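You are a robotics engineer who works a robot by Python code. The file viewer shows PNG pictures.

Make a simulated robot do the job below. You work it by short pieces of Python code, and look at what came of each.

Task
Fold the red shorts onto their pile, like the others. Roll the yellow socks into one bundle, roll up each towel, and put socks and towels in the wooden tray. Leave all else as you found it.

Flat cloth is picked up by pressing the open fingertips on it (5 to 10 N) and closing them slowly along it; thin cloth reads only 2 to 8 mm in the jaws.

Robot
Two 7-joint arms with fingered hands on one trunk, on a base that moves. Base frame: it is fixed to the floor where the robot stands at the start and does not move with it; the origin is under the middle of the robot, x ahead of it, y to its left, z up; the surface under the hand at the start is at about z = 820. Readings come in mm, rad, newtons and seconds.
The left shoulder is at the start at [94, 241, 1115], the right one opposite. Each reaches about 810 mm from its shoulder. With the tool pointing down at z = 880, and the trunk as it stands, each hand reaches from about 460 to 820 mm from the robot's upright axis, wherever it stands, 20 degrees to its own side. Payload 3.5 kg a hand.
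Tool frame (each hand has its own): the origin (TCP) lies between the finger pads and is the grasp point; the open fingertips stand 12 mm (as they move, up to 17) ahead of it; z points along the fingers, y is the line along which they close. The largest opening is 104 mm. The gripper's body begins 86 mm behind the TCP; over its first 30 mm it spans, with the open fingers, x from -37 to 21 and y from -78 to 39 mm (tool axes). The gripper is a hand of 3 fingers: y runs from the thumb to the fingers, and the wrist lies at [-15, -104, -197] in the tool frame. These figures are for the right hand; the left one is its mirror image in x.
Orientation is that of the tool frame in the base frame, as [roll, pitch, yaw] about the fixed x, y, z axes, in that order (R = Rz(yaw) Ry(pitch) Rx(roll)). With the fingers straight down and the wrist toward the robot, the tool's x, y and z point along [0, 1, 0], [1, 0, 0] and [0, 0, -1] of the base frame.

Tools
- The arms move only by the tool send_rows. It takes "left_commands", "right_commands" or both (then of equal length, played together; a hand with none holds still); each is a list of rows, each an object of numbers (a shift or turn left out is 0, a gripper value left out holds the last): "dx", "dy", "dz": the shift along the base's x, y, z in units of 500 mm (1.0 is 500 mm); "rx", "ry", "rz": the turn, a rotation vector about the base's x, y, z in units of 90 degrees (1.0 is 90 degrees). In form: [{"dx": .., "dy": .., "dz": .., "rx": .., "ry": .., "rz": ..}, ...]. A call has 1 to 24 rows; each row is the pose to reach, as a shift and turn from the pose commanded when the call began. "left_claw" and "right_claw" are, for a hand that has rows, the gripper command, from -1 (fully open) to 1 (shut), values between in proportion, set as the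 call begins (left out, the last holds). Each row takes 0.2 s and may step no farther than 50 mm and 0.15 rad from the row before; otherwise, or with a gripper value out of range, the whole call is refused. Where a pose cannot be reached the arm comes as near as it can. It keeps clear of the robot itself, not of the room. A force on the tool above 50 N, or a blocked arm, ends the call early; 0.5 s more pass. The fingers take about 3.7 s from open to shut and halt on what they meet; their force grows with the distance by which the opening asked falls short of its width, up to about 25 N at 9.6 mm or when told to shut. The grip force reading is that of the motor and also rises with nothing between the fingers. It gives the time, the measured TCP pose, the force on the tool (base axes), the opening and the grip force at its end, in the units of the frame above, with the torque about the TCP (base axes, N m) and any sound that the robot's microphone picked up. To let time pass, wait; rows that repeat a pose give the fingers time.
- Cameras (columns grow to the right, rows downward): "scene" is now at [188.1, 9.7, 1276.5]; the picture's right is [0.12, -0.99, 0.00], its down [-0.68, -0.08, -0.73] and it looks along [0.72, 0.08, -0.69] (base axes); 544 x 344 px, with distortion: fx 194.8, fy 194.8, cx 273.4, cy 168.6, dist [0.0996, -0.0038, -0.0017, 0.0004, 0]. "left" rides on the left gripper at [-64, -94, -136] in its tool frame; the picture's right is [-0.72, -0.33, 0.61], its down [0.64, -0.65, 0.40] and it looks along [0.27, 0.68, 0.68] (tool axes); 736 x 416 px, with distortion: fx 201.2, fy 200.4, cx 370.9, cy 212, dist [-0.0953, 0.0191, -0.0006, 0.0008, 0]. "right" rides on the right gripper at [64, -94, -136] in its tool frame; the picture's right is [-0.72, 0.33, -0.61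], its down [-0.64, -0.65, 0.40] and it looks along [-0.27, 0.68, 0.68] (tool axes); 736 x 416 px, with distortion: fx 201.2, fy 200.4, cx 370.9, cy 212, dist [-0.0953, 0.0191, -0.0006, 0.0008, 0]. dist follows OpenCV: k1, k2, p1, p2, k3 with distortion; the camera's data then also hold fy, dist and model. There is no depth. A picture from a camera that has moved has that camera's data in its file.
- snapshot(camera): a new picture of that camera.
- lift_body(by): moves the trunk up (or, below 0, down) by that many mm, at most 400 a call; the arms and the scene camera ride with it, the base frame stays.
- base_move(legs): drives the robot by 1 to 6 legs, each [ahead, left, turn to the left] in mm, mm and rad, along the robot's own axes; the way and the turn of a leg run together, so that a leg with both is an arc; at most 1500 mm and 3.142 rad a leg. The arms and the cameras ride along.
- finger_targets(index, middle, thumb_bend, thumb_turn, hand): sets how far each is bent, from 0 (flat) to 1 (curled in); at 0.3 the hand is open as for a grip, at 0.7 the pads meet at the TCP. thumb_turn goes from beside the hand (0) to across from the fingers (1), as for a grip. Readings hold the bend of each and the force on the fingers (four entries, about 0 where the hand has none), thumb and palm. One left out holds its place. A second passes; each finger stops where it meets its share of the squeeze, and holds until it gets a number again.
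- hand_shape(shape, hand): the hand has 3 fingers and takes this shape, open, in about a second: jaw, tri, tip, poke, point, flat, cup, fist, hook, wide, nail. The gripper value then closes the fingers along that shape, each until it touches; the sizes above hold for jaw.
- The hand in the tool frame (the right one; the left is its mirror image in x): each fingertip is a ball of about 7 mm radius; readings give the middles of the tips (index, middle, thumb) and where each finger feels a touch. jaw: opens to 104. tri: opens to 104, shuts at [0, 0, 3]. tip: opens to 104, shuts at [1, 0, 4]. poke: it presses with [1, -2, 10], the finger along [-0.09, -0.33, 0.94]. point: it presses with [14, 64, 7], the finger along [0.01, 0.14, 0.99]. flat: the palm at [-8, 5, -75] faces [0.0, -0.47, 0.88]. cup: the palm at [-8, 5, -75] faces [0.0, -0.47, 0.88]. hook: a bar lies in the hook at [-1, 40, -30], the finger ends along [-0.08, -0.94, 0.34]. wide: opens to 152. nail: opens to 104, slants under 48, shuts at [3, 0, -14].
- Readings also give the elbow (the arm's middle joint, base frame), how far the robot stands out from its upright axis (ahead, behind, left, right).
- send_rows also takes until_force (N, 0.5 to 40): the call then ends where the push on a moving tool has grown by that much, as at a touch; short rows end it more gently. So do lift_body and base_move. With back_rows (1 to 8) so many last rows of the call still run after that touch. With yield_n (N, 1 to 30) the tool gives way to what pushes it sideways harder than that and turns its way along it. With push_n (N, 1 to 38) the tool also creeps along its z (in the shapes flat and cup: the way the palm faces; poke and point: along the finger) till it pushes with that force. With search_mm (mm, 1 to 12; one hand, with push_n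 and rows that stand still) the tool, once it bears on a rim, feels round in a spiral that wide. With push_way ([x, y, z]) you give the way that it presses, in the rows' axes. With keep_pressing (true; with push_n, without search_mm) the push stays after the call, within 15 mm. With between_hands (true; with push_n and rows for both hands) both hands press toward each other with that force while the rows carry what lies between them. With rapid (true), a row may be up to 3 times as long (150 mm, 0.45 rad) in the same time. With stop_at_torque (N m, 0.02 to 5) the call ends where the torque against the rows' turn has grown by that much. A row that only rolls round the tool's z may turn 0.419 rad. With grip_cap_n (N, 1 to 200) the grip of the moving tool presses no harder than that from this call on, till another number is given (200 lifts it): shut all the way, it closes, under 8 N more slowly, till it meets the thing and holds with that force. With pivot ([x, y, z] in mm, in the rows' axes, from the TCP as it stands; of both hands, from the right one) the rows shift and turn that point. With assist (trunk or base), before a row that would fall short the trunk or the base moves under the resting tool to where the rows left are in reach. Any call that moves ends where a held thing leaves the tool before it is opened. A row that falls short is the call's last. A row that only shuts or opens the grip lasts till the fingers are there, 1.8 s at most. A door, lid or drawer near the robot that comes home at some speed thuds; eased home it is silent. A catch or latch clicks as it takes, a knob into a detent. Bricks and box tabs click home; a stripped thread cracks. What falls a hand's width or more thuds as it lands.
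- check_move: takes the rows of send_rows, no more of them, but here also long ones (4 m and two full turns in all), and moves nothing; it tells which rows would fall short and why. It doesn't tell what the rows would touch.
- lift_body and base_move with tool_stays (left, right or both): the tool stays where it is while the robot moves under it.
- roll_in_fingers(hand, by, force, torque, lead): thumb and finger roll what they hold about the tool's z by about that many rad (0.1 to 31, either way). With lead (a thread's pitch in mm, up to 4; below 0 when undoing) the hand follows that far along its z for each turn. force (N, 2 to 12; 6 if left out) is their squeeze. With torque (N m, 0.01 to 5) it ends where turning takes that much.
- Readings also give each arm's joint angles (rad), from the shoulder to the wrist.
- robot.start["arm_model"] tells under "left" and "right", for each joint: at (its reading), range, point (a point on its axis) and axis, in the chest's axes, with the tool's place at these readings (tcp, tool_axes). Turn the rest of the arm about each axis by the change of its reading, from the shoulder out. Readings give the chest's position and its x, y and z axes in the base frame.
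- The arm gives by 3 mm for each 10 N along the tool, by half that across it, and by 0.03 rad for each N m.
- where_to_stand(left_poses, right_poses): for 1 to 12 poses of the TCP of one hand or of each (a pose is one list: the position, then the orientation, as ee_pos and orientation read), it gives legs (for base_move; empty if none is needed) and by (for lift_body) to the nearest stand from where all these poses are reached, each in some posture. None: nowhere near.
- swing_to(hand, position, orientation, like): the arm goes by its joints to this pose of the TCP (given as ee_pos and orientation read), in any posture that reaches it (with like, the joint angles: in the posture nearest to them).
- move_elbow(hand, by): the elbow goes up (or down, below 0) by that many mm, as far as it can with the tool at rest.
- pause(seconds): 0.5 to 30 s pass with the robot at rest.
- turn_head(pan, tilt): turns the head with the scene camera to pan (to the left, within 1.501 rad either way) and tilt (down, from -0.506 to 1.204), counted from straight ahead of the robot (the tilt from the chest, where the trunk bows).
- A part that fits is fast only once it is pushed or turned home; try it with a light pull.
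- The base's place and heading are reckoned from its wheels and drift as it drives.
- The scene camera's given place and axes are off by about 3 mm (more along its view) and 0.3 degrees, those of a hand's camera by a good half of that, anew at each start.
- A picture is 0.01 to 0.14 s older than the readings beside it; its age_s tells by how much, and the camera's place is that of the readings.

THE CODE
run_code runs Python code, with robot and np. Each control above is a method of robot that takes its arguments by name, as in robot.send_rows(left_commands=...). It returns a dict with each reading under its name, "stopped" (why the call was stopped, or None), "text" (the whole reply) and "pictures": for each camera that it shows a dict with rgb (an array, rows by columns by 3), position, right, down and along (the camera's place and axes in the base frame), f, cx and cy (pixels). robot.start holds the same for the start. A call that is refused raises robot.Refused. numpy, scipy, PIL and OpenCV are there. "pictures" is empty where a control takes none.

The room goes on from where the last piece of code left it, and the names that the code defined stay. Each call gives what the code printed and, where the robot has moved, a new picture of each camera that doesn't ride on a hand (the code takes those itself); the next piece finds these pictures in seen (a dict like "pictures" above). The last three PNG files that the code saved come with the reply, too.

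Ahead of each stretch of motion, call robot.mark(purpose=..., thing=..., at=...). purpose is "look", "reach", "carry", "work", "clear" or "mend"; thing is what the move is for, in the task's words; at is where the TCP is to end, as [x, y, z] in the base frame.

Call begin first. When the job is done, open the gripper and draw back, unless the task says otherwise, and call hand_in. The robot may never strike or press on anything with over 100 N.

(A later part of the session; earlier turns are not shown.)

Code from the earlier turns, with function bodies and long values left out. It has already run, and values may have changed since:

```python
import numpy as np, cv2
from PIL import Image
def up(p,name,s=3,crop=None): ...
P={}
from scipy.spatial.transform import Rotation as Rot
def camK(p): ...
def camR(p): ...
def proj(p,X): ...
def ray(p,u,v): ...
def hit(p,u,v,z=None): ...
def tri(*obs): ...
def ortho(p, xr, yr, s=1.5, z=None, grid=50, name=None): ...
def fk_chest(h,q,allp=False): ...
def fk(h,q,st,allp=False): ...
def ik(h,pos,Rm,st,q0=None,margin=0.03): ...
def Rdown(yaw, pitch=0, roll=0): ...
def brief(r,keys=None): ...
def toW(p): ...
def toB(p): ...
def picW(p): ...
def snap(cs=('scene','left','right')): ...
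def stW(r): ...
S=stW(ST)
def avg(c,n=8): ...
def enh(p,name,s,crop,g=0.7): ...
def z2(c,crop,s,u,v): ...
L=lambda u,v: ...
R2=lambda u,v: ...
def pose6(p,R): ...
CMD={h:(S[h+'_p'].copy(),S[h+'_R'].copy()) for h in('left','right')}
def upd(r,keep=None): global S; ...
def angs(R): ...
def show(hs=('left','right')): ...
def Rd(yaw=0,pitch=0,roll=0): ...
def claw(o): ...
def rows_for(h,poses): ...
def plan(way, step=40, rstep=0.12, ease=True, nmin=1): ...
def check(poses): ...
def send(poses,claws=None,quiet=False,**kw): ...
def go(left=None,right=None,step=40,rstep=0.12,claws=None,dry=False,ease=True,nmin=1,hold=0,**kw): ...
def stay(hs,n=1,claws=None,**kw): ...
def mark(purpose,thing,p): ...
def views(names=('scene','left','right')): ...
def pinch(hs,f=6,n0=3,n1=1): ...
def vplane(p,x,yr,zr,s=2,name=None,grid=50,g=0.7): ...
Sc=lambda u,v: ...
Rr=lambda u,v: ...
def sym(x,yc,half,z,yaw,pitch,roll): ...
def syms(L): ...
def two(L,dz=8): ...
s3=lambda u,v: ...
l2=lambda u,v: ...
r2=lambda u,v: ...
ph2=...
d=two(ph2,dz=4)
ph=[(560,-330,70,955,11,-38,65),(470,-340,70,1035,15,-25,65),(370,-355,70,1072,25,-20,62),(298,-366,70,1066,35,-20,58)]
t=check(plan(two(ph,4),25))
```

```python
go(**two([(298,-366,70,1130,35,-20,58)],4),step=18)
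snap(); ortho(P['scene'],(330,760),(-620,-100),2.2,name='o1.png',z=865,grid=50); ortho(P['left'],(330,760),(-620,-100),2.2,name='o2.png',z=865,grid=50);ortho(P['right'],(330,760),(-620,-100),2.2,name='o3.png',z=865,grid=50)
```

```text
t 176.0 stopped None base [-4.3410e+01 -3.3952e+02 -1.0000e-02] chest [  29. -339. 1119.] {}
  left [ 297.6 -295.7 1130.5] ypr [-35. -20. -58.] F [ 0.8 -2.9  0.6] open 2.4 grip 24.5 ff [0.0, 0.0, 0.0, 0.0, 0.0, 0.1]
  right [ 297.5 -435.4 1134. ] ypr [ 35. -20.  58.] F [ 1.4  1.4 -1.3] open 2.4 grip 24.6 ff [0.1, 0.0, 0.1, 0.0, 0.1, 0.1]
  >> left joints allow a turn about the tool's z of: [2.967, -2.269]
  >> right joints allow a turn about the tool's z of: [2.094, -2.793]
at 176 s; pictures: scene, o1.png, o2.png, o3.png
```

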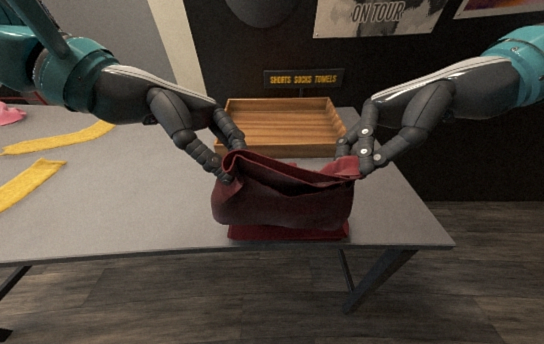

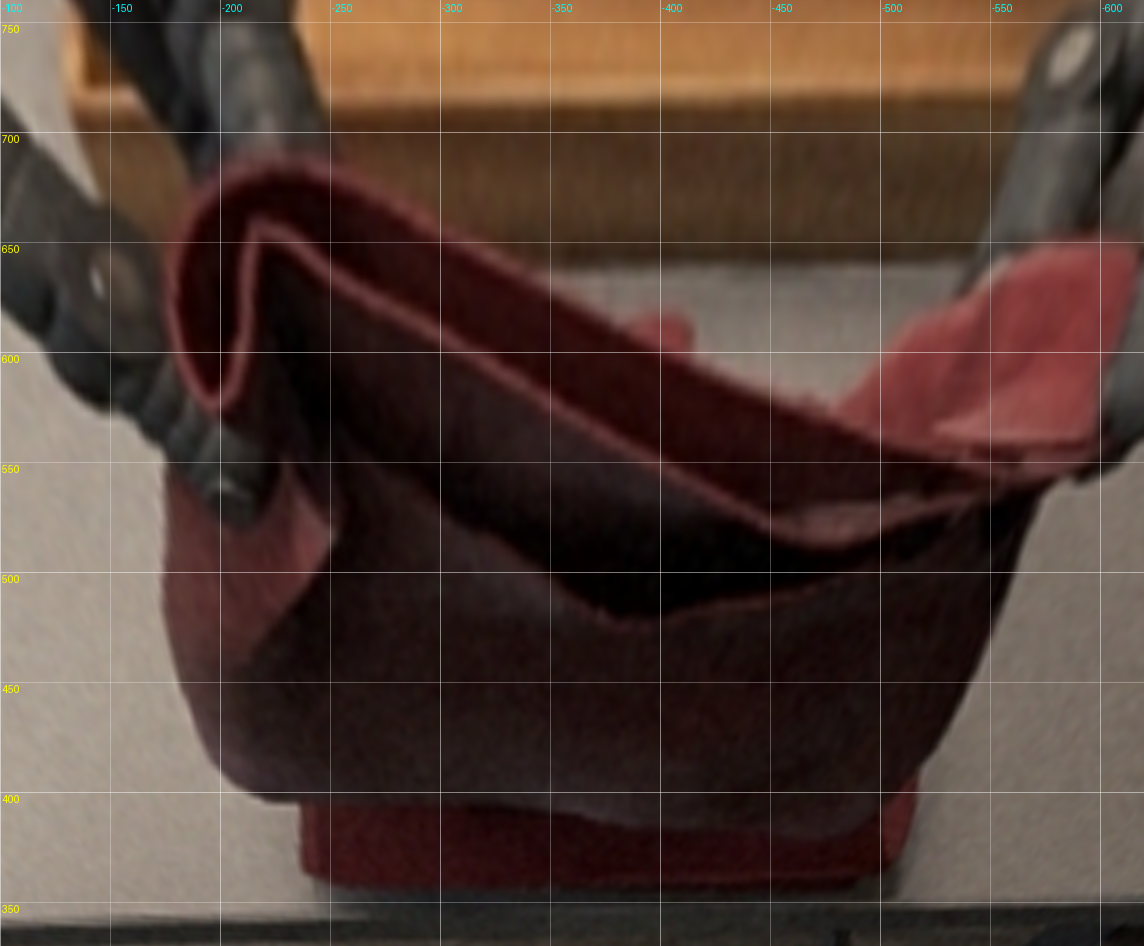

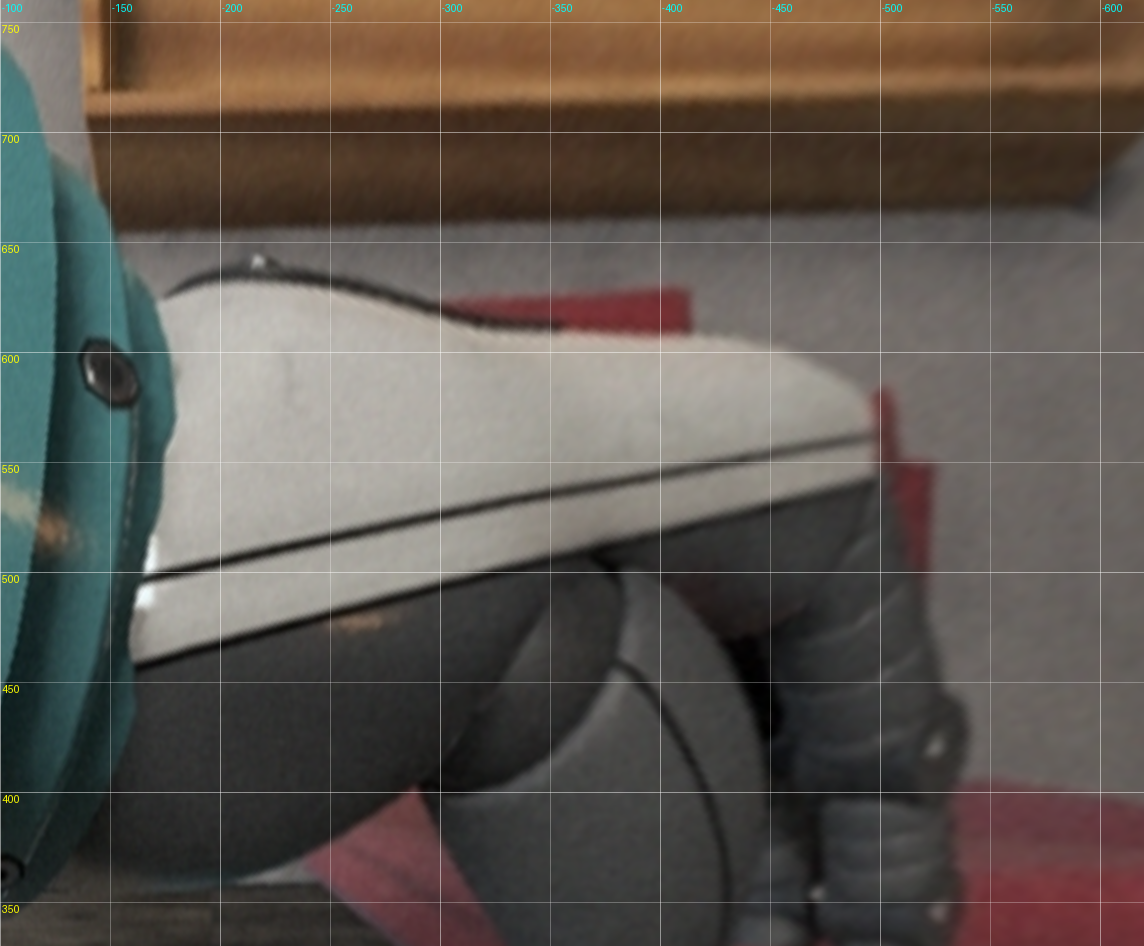

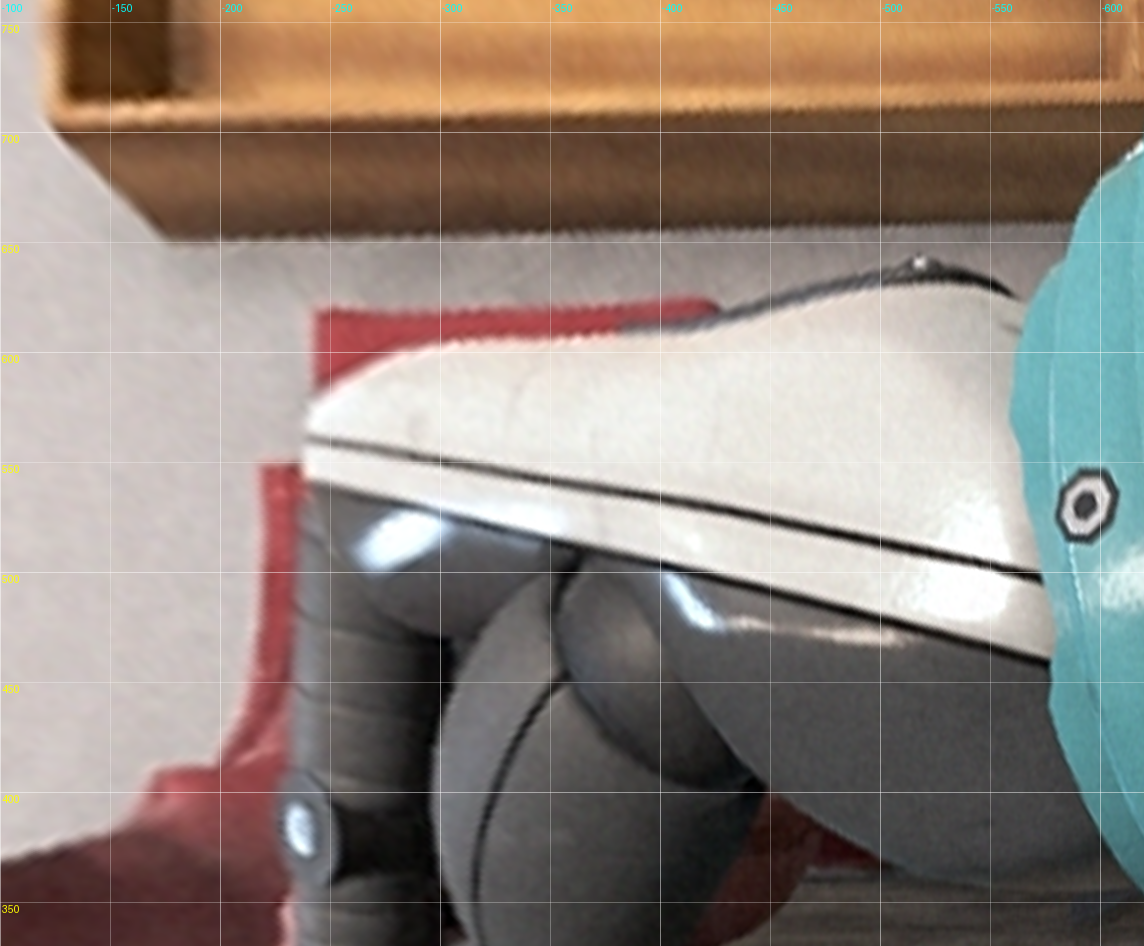

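```python
ph2=[(335,-364,70,1090,28,-20,60),(398,-358,70,1058,20,-22,63),(492,-350,70,1012,13,-30,65),(555,-342,70,945,11,-42,65),(576,-338,70,897,10,-50,65)]
d=two(ph2,dz=4); d['right'][-1]=(np.array([588,-409,897.]),d['right'][-1][1])
mark('work','the red shorts',[576,-268,897])
t=check(plan(d,25)); print(t)
if 'short' not in t:
    go(**d,step=25)
    views()
    ortho(P['scene'],(330,760),(-620,-100),2.2,name='o1.png',z=870,grid=50)
```

```text
every row is in reach
left fingertips at the last pose, as now bent (base frame): [[1568.0, -343.0, 892.0], [1558.0, -351.0, 879.0], [1557.0, -358.0, 898.0]]
right fingertips at the last pose, as now bent (base frame): [[1698.0, -366.0, 908.0], [1701.0, -360.0, 876.0], [1706.0, -367.0, 888.0]]
t 180.5 stopped None base [-4.3490e+01 -3.3963e+02 -1.0000e-02] chest [  29. -339. 1120.] {}
  left [ 574.8 -268.1  897.4] ypr [-10. -50. -65.] F [ 0.9 -2.9  0.9] open 2.4 grip 24.6 ff [0.1, 0.0, 0.0, 0.0, 0.0, 0.0]
  right [ 587.7 -408.5  896.7] ypr [ 10. -50.  65.] F [1.8 0.3 0.1] open 3.7 grip 25.3 ff [0.1, 0.1, 0.0, 0.0, 0.0, 0.1]
  >> left joints allow a turn about the tool's z of: [1.047, -0.349]
  >> right joints allow a turn about the tool's z of: [0.175, -0.873]
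at 180 s; pictures: scene, o2.png, o3.png, o1.png
```

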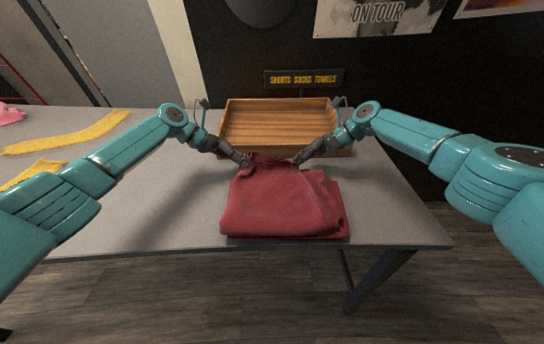

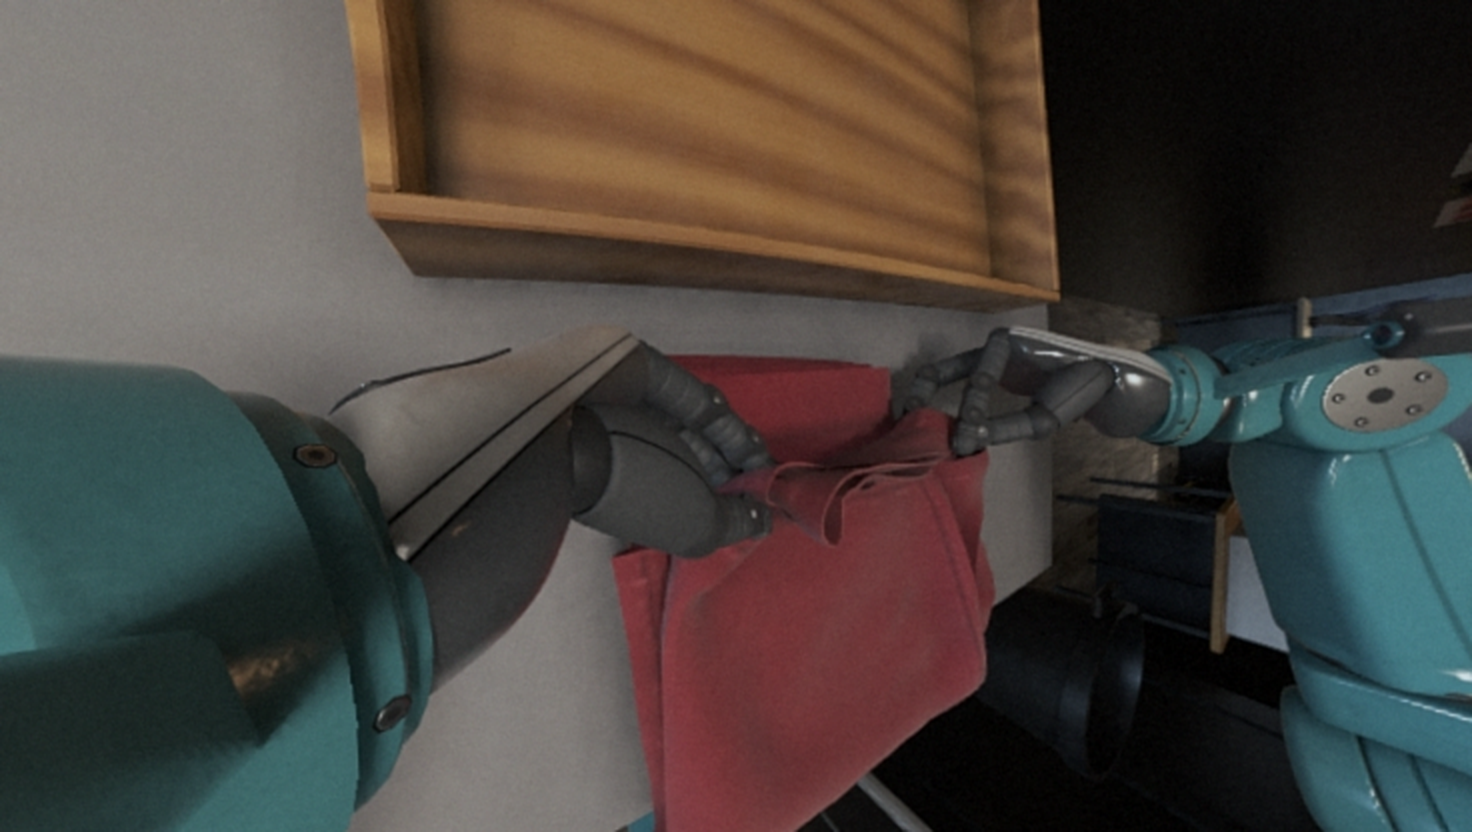

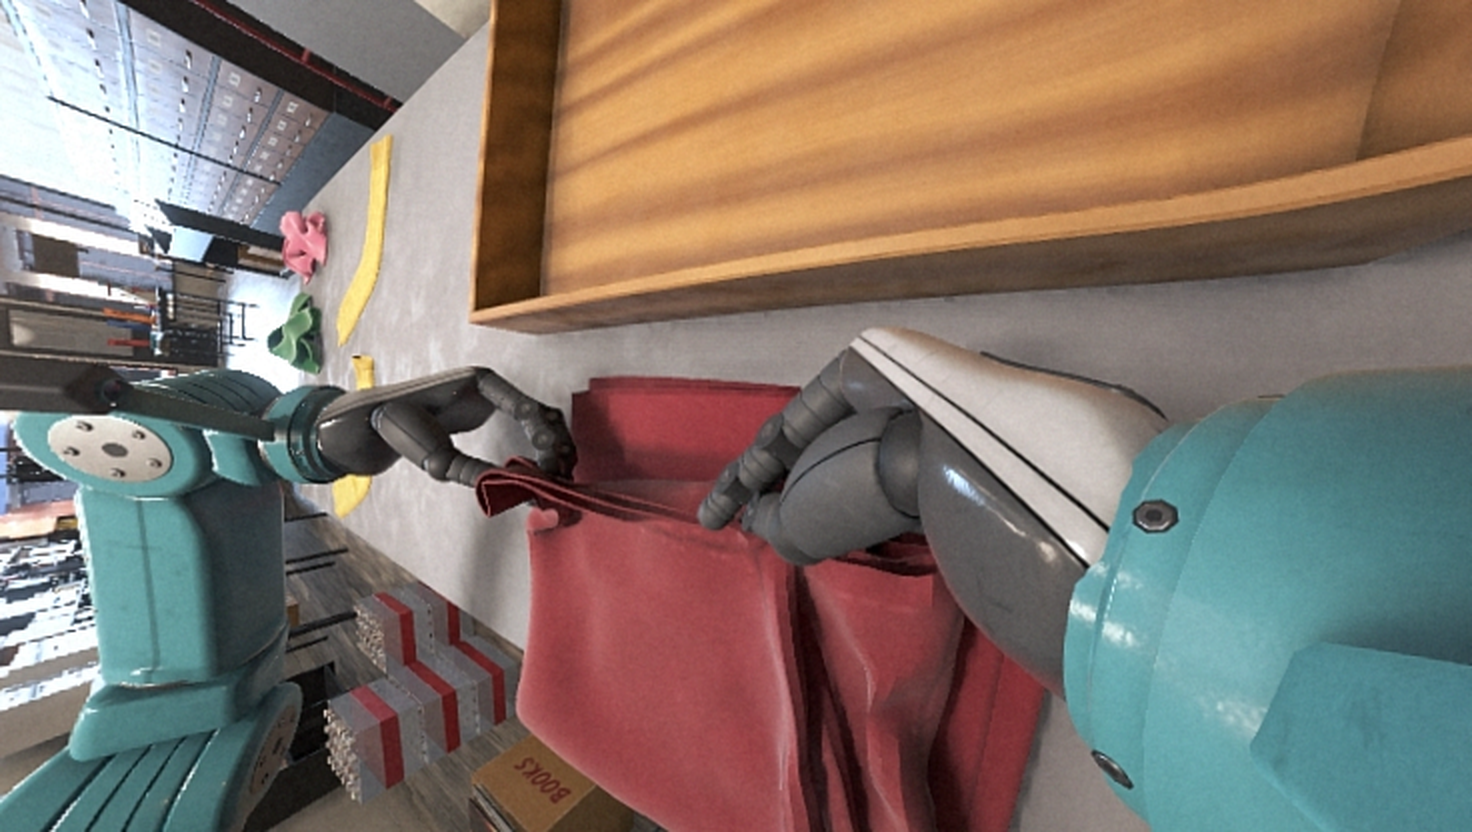

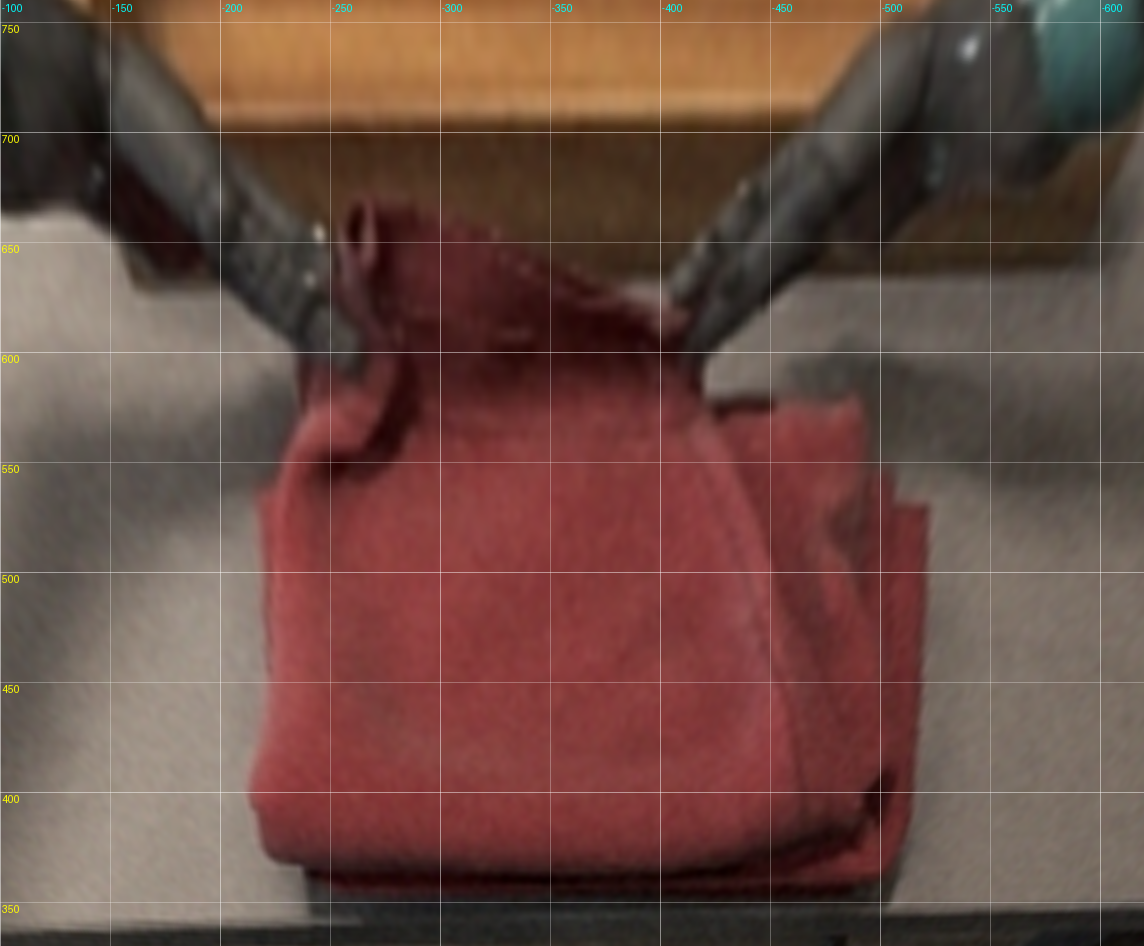

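```python
mark('clear','the red shorts',[590,-190,940])
go(left=[([590,-266,896],None)],right=[([598,-410,896],None)],quiet=True)
stay(['left','right'],2,claws={'left':28,'right':28},quiet=True)
go(left=[([598,-235,902],None),([585,-180,950],Rd(-20,-35,-55))],right=[([606,-442,902],None),([590,-500,950],Rd(20,-35,55))],step=22)
views()
ortho(P['scene'],(330,760),(-620,-100),2.2,name='o1.png',z=870,grid=50)
```

```text
t 184.8 stopped None base [-4.3510e+01 -3.3953e+02 -1.0000e-02] chest [  29. -339. 1120.] {}
  left [ 596.8 -237.7  901.3] ypr [-10. -50. -65.] F [ 0.4 -0.3  0.8] open 27.3 grip 0.1 ff [0.0, 0.0, 0.0, 0.0, 0.0, 0.0]
  right [ 603.  -432.5  899.7] ypr [ 10. -50.  65.] F [ 2.4 -1.3  0. ] open 26.2 grip 0.1 ff [0.0, 0.0, 0.0, 0.1, 0.0, 0.0]
  >> right hand out of reach, approached as far as the arm can: row 2 (row 2: the arm is stretched; short by 7.0 mm and 0.0 rad)
  >> left joints allow a turn about the tool's z of: [0.873, -0.175]
  >> right joints allow a turn about the tool's z of: [0.0, -0.698]
at 185 s; pictures: scene, o2.png, o3.png, o1.png
```

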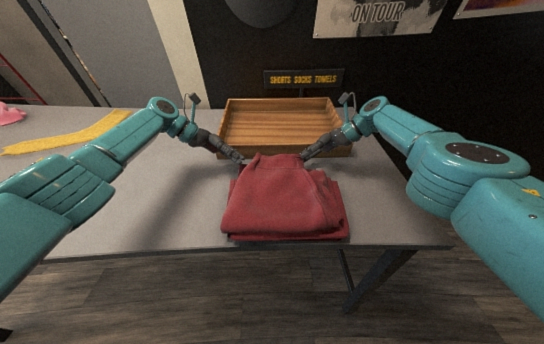

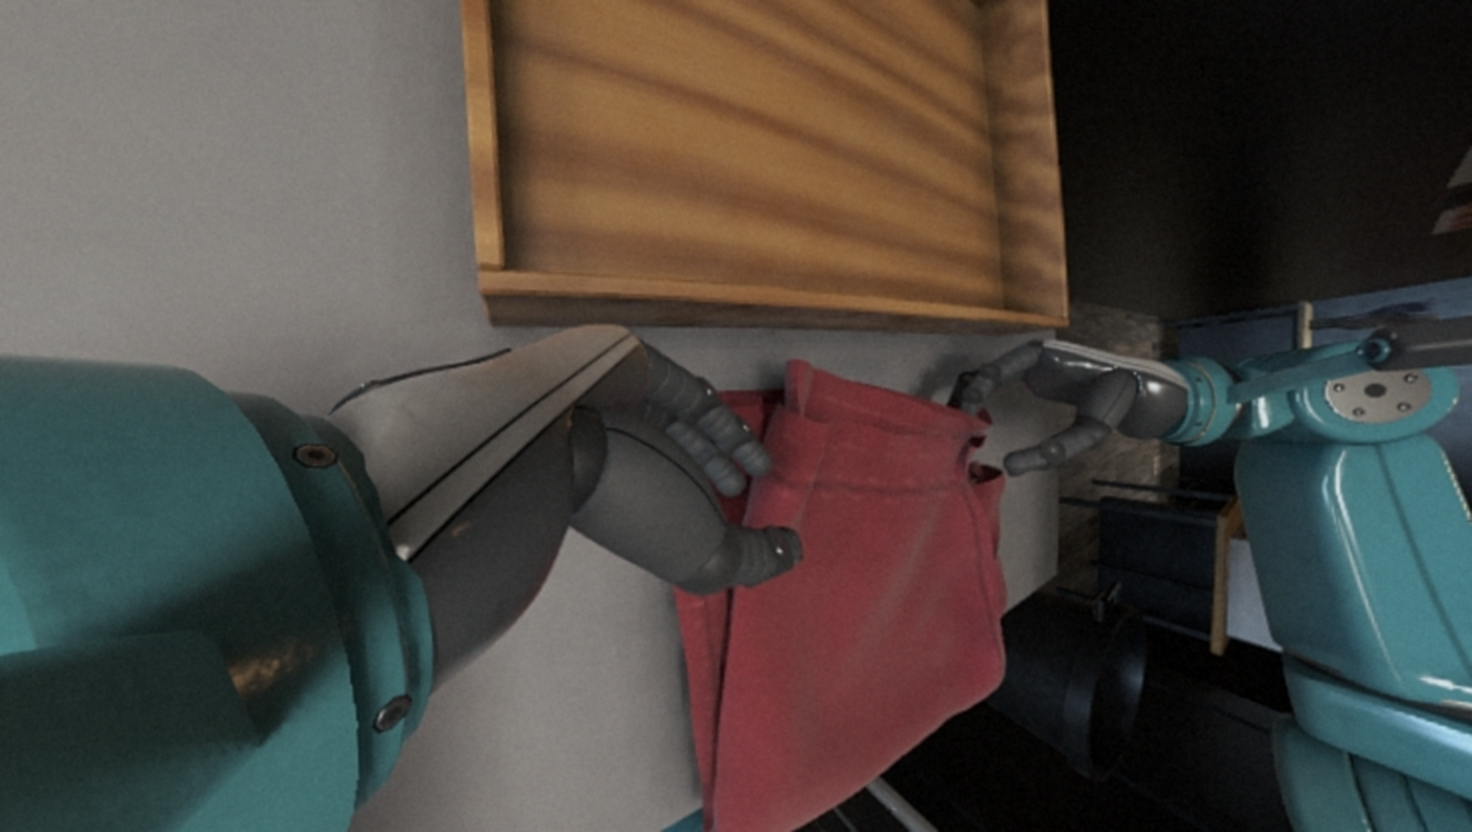

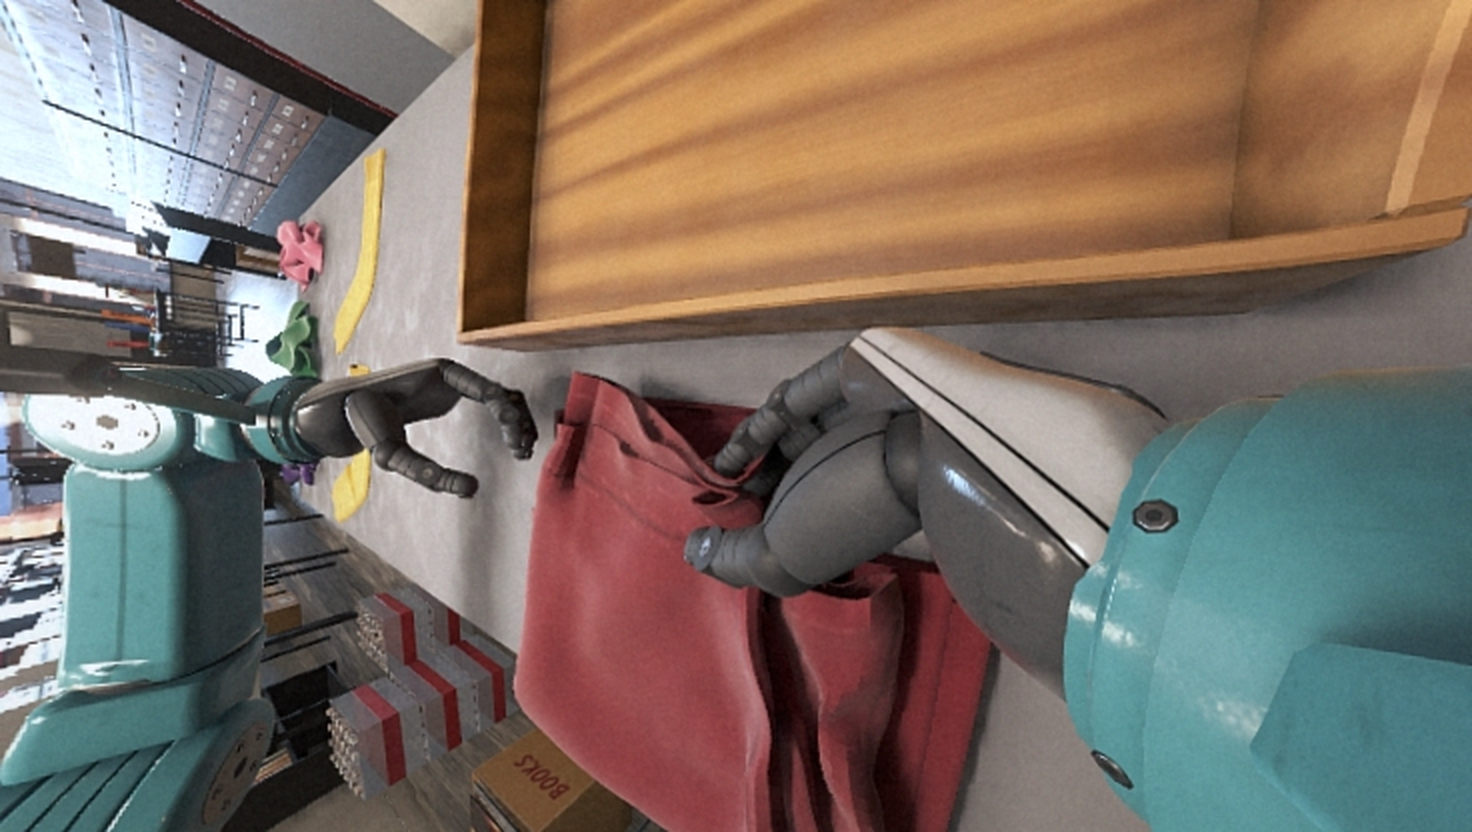

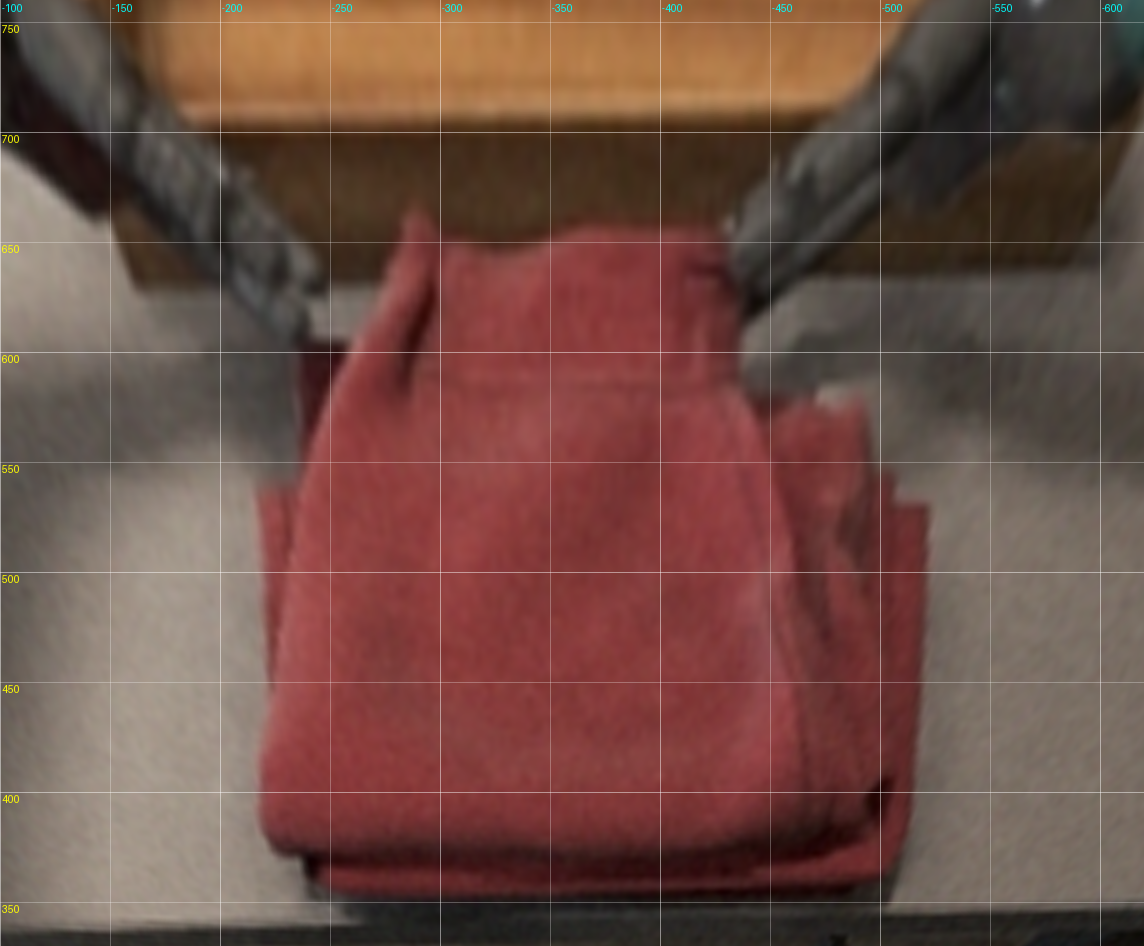

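```python
P['right']=avg('right',3); P['left']=avg('left',3)
enh(P['right'],'o1.png',7,(260,160,460,320),0.6); enh(P['left'],'o2.png',7,(350,150,570,290),0.6); print(S['right_fingertips'])
```

```text
right noise 10.250826322115385
left noise 4.349044340510034
[[5.6, 21.0, 4.8], [-10.8, 21.5, 3.8], [-0.2, -20.9, 2.8]]
at 185 s; pictures: o1.png, o2.png
```

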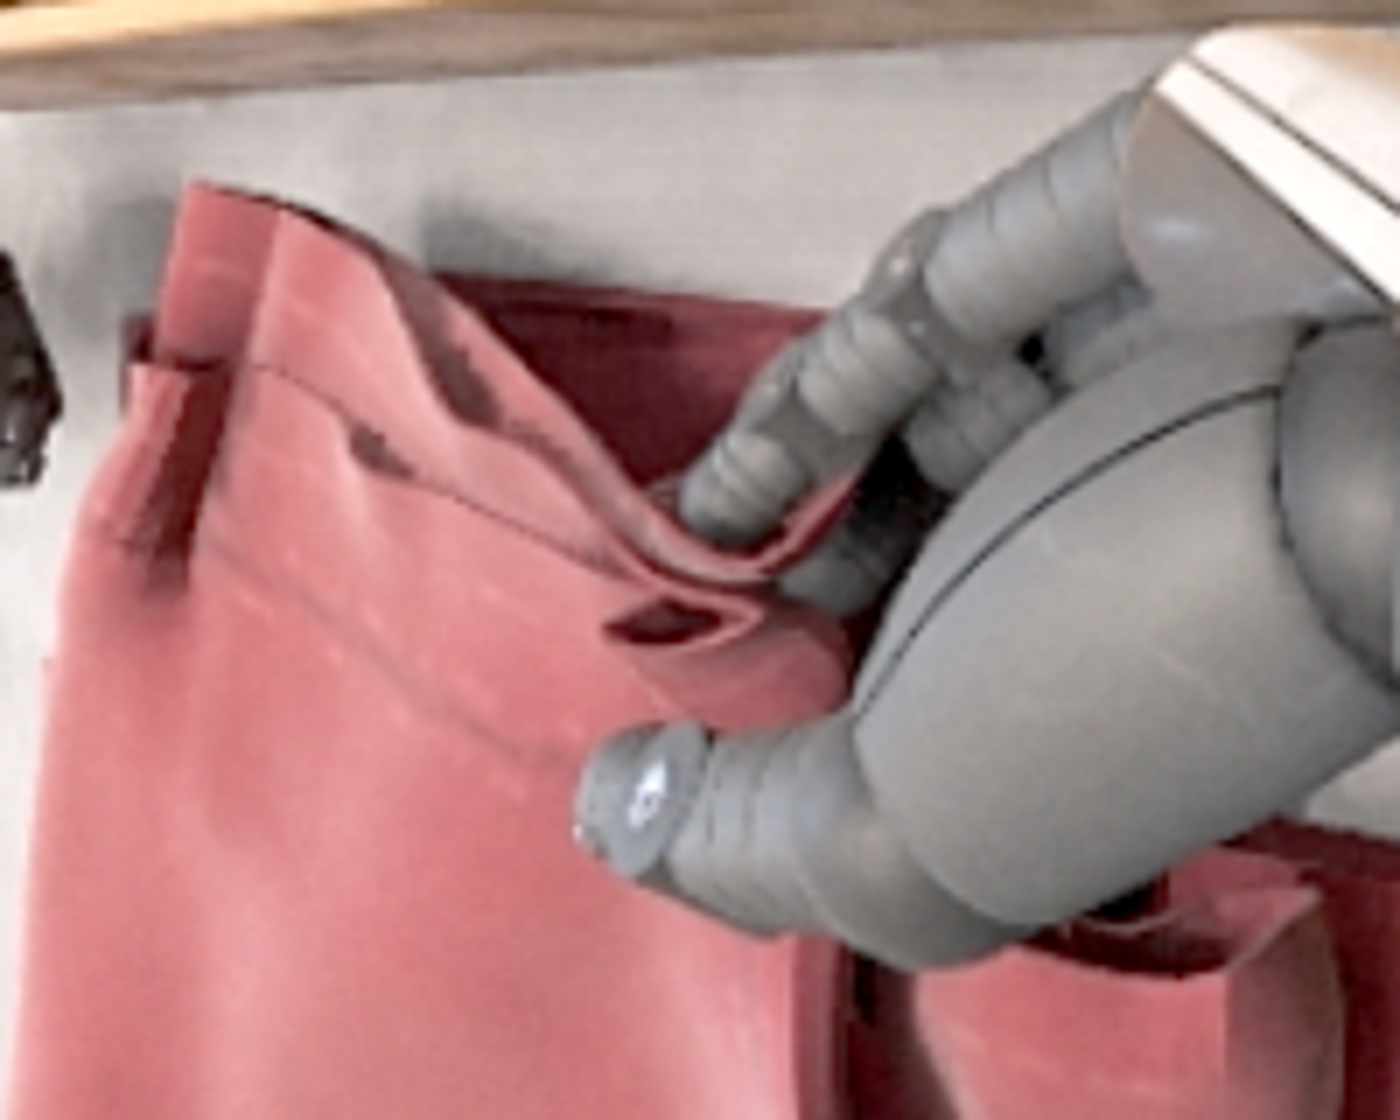

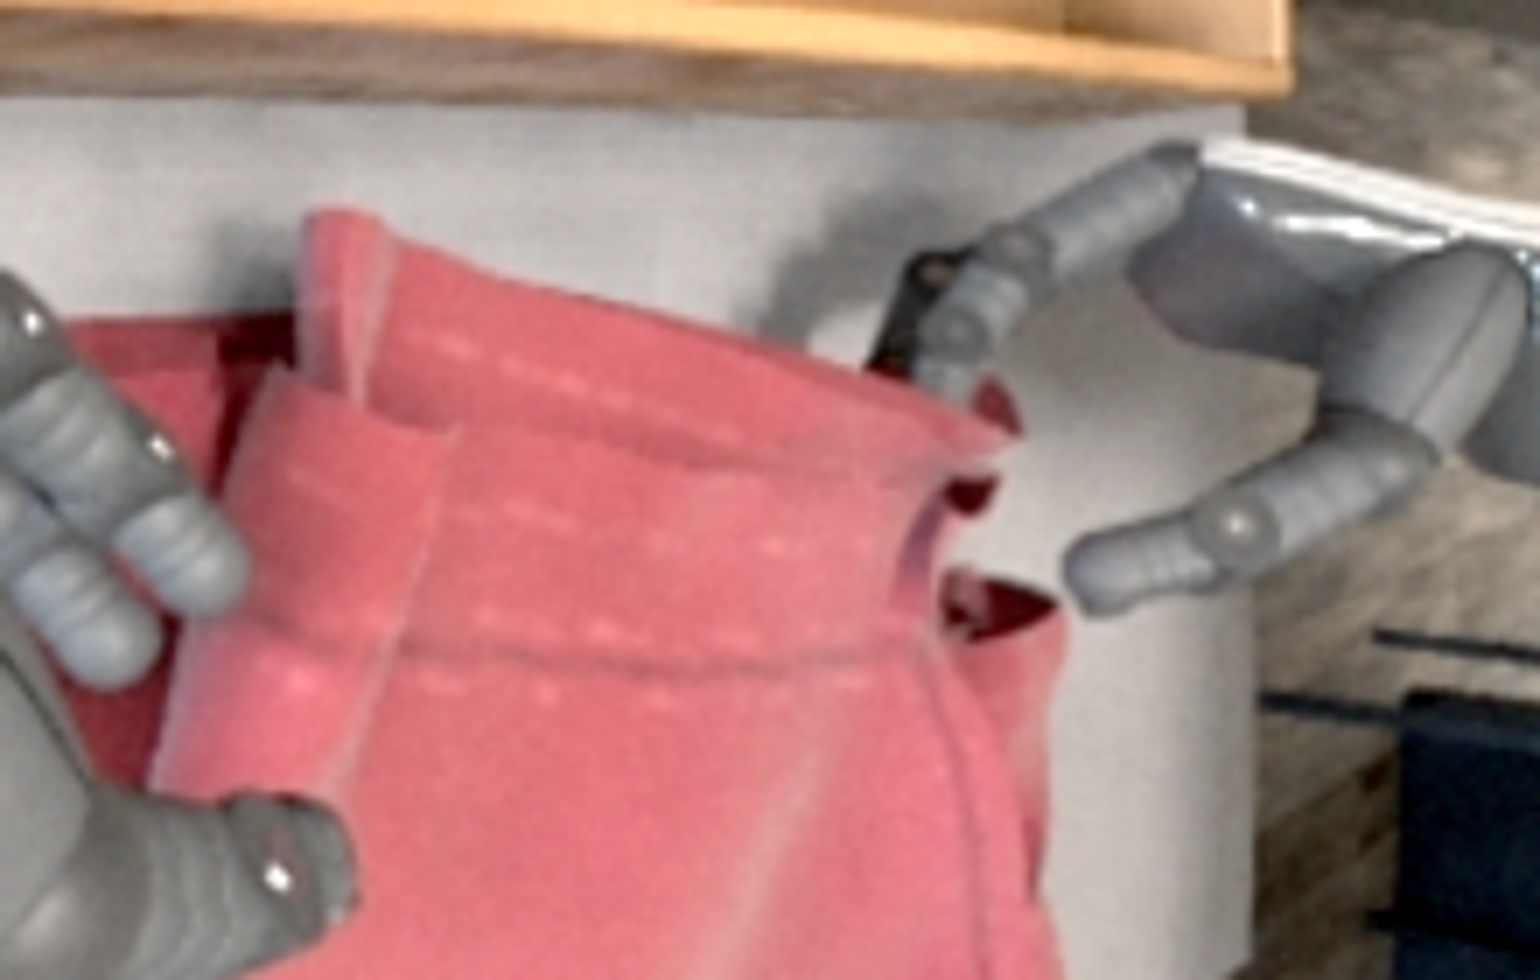

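```python
Rr=lambda u,v:z2('right',(260,160),7,u,v); L=lambda u,v:z2('left',(350,150),7,u,v)
print(tri(Rr(135,367),L(330,385)),tri(Rr(135,367),L(275,372)),tri(Rr(190,185),L(345,208)),tri(Rr(250,365),L(455,430)),tri(Rr(280,210),L(390,240)),tri(Rr(205,540),L(400,650)))
a=ortho(P['left'],(500,680),(-400,-200),4,z=875,grid=20); b=ortho(P['right'],(500,680),(-400,-200),4,z=875,grid=20); c=ortho(P['scene'],(500,680),(-400,-200),4,z=875,grid=20)
Image.fromarray(np.hstack([np.array(a),np.array(b)])).save('o1.png'); c.save('o2.png')
```

```text
(array([ 630.2, -280.1,  876.1]), [5.2, 5.2]) (array([ 631.2, -273.4,  871.5]), [6.8, 6.8]) (array([ 661.9, -288.1,  871.4]), [1.1, 1.1]) (array([ 626.9, -308.3,  871.7]), [0.7, 0.7]) (array([ 657.8, -304.2,  862.7]), [0.9, 0.9]) (array([ 591.7, -295.1,  870.5]), [0.7, 0.7])
at 185 s; pictures: o1.png, o2.png
```

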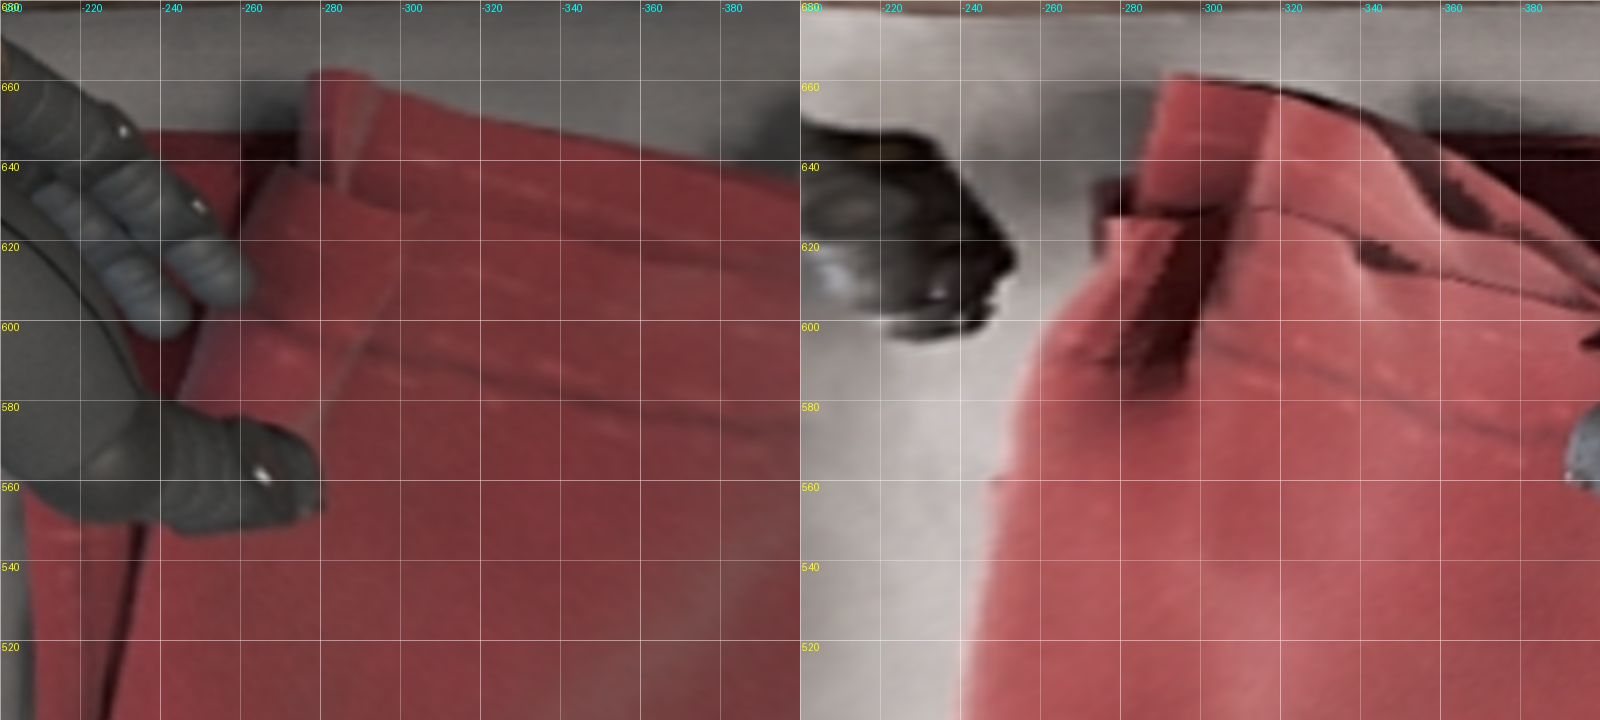

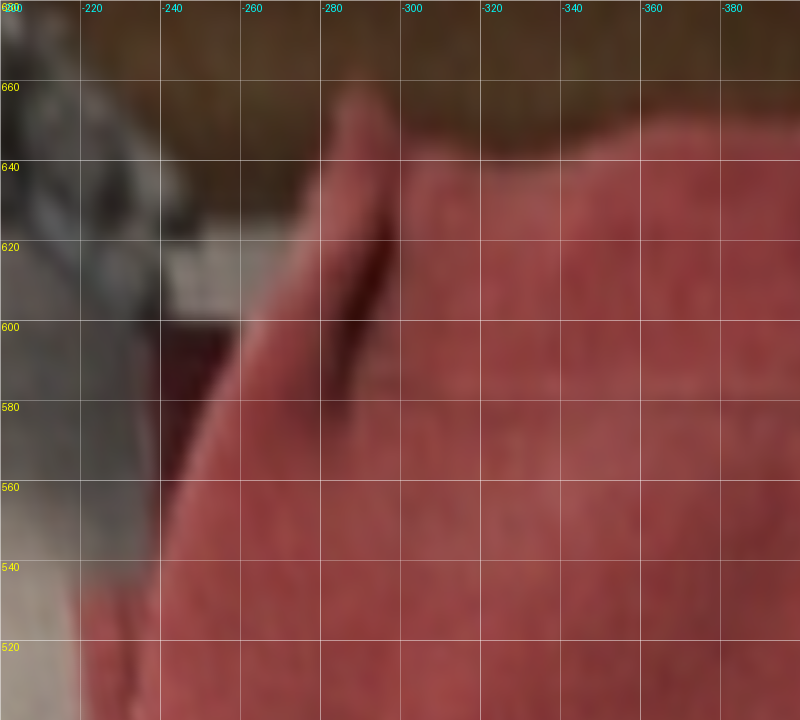

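```python
mark('mend','the red shorts',[608,-279,872])
wl=[([598,-245,925],Rd(-50,-20,-25)),([606,-274,905],Rd(-98,0,15)),([608,-279,870],Rd(-100,0,15))]
t=check(plan(dict(left=wl),25)); print(t, np.degrees(Rot.from_matrix(Rd(-98,0,15)@CMD['left'][1].T).magnitude()))
if 'short' not in t:
    go(left=wl,step=25,claws={'left':38})
    stay(['left'],1,claws={'left':0}); print(S['left_fingertips'])
    upd(robot.finger_targets(index=0.32,hand='right'),CMD.copy()); print(S['right_fingertips'])
    snap(); up(P['left'],'o1.png',2); enh(P['right'],'o2.png',7,(260,160,460,320),0.6)
```

```text
left hand would fall short: row 3, 4, 5, 6, 7, 8, 9, 10, 11, 12, 13, 14, 15, 16, 17 (row 3: the arm is stretched; short by 4.0 mm and 0.14 rad; another posture of the arm reaches the last pose; with assist the robot looks for a place from which the rows are in reach)
left fingertips at the last pose, as now bent (base frame): [[1592.0, -332.0, 865.0], [1598.0, -316.0, 869.0], [1554.0, -312.0, 867.0]] 143.65164625096162
at 185 s; pictures: scene
```

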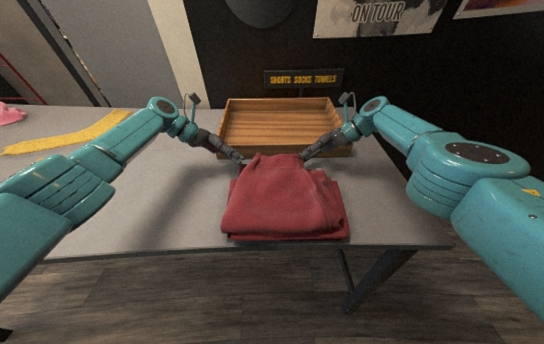

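```python
wl=[([565,-225,935],Rd(-25,-20,-45)),([575,-248,930],Rd(-58,3,-8)),([604,-274,905],Rd(-86,0,20)),([608,-279,869],Rd(-88,0,20))]
t=check(plan(dict(left=wl),30,0.14)); print(t)
if 'short' not in t:
    go(left=wl,step=30,rstep=0.14,claws={'left':40})
    stay(['left'],1,claws={'left':0}); print(S['left_fingertips'])
    upd(robot.finger_targets(index=0.32,hand='right'),CMD.copy()); print(S['right_fingertips'])
    snap(); up(P['left'],'o1.png',2); enh(P['right'],'o2.png',7,(260,160,460,320),0.6)
```

```text
every row is in reach
left fingertips at the last pose, as now bent (base frame): [[1595.0, -327.0, 863.0], [1597.0, -311.0, 869.0], [1553.0, -316.0, 866.0]]
t 189.4 stopped None base [-4.3510e+01 -3.3953e+02 -1.0000e-02] chest [  29. -339. 1119.] {}
  left [ 608.7 -278.7  870.2] ypr [-88.   0.  20.] F [-0.8 -0.7  2.3] open 38.5 grip 0.1 ff [0.0, 0.0, 0.0, 0.0, 0.0, 0.0]
  >> left joints allow a turn about the tool's z of: [0.698, -3.316]
t 191.9 stopped None base [-4.3510e+01 -3.3953e+02 -1.0000e-02] chest [  29. -339. 1119.] {}
  left [ 608.5 -279.3  870.6] ypr [-88.   0.  20.] F [-0.7 -1.3  3. ] open 0.0 grip 25.3 ff [0.0, 0.0, 0.0, 0.0, 0.0, 0.0]
  >> left joints allow a turn about the tool's z of: [0.698, -3.316]
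[[-6.9, 5.2, 5.0], [12.4, 4.7, 4.3], [0.0, -10.4, 3.9]]
[[6.2, 49.7, 5.3], [-11.1, 21.0, 3.3], [-0.2, -20.9, 2.8]]
at 193 s; pictures: scene, o1.png, o2.png
```

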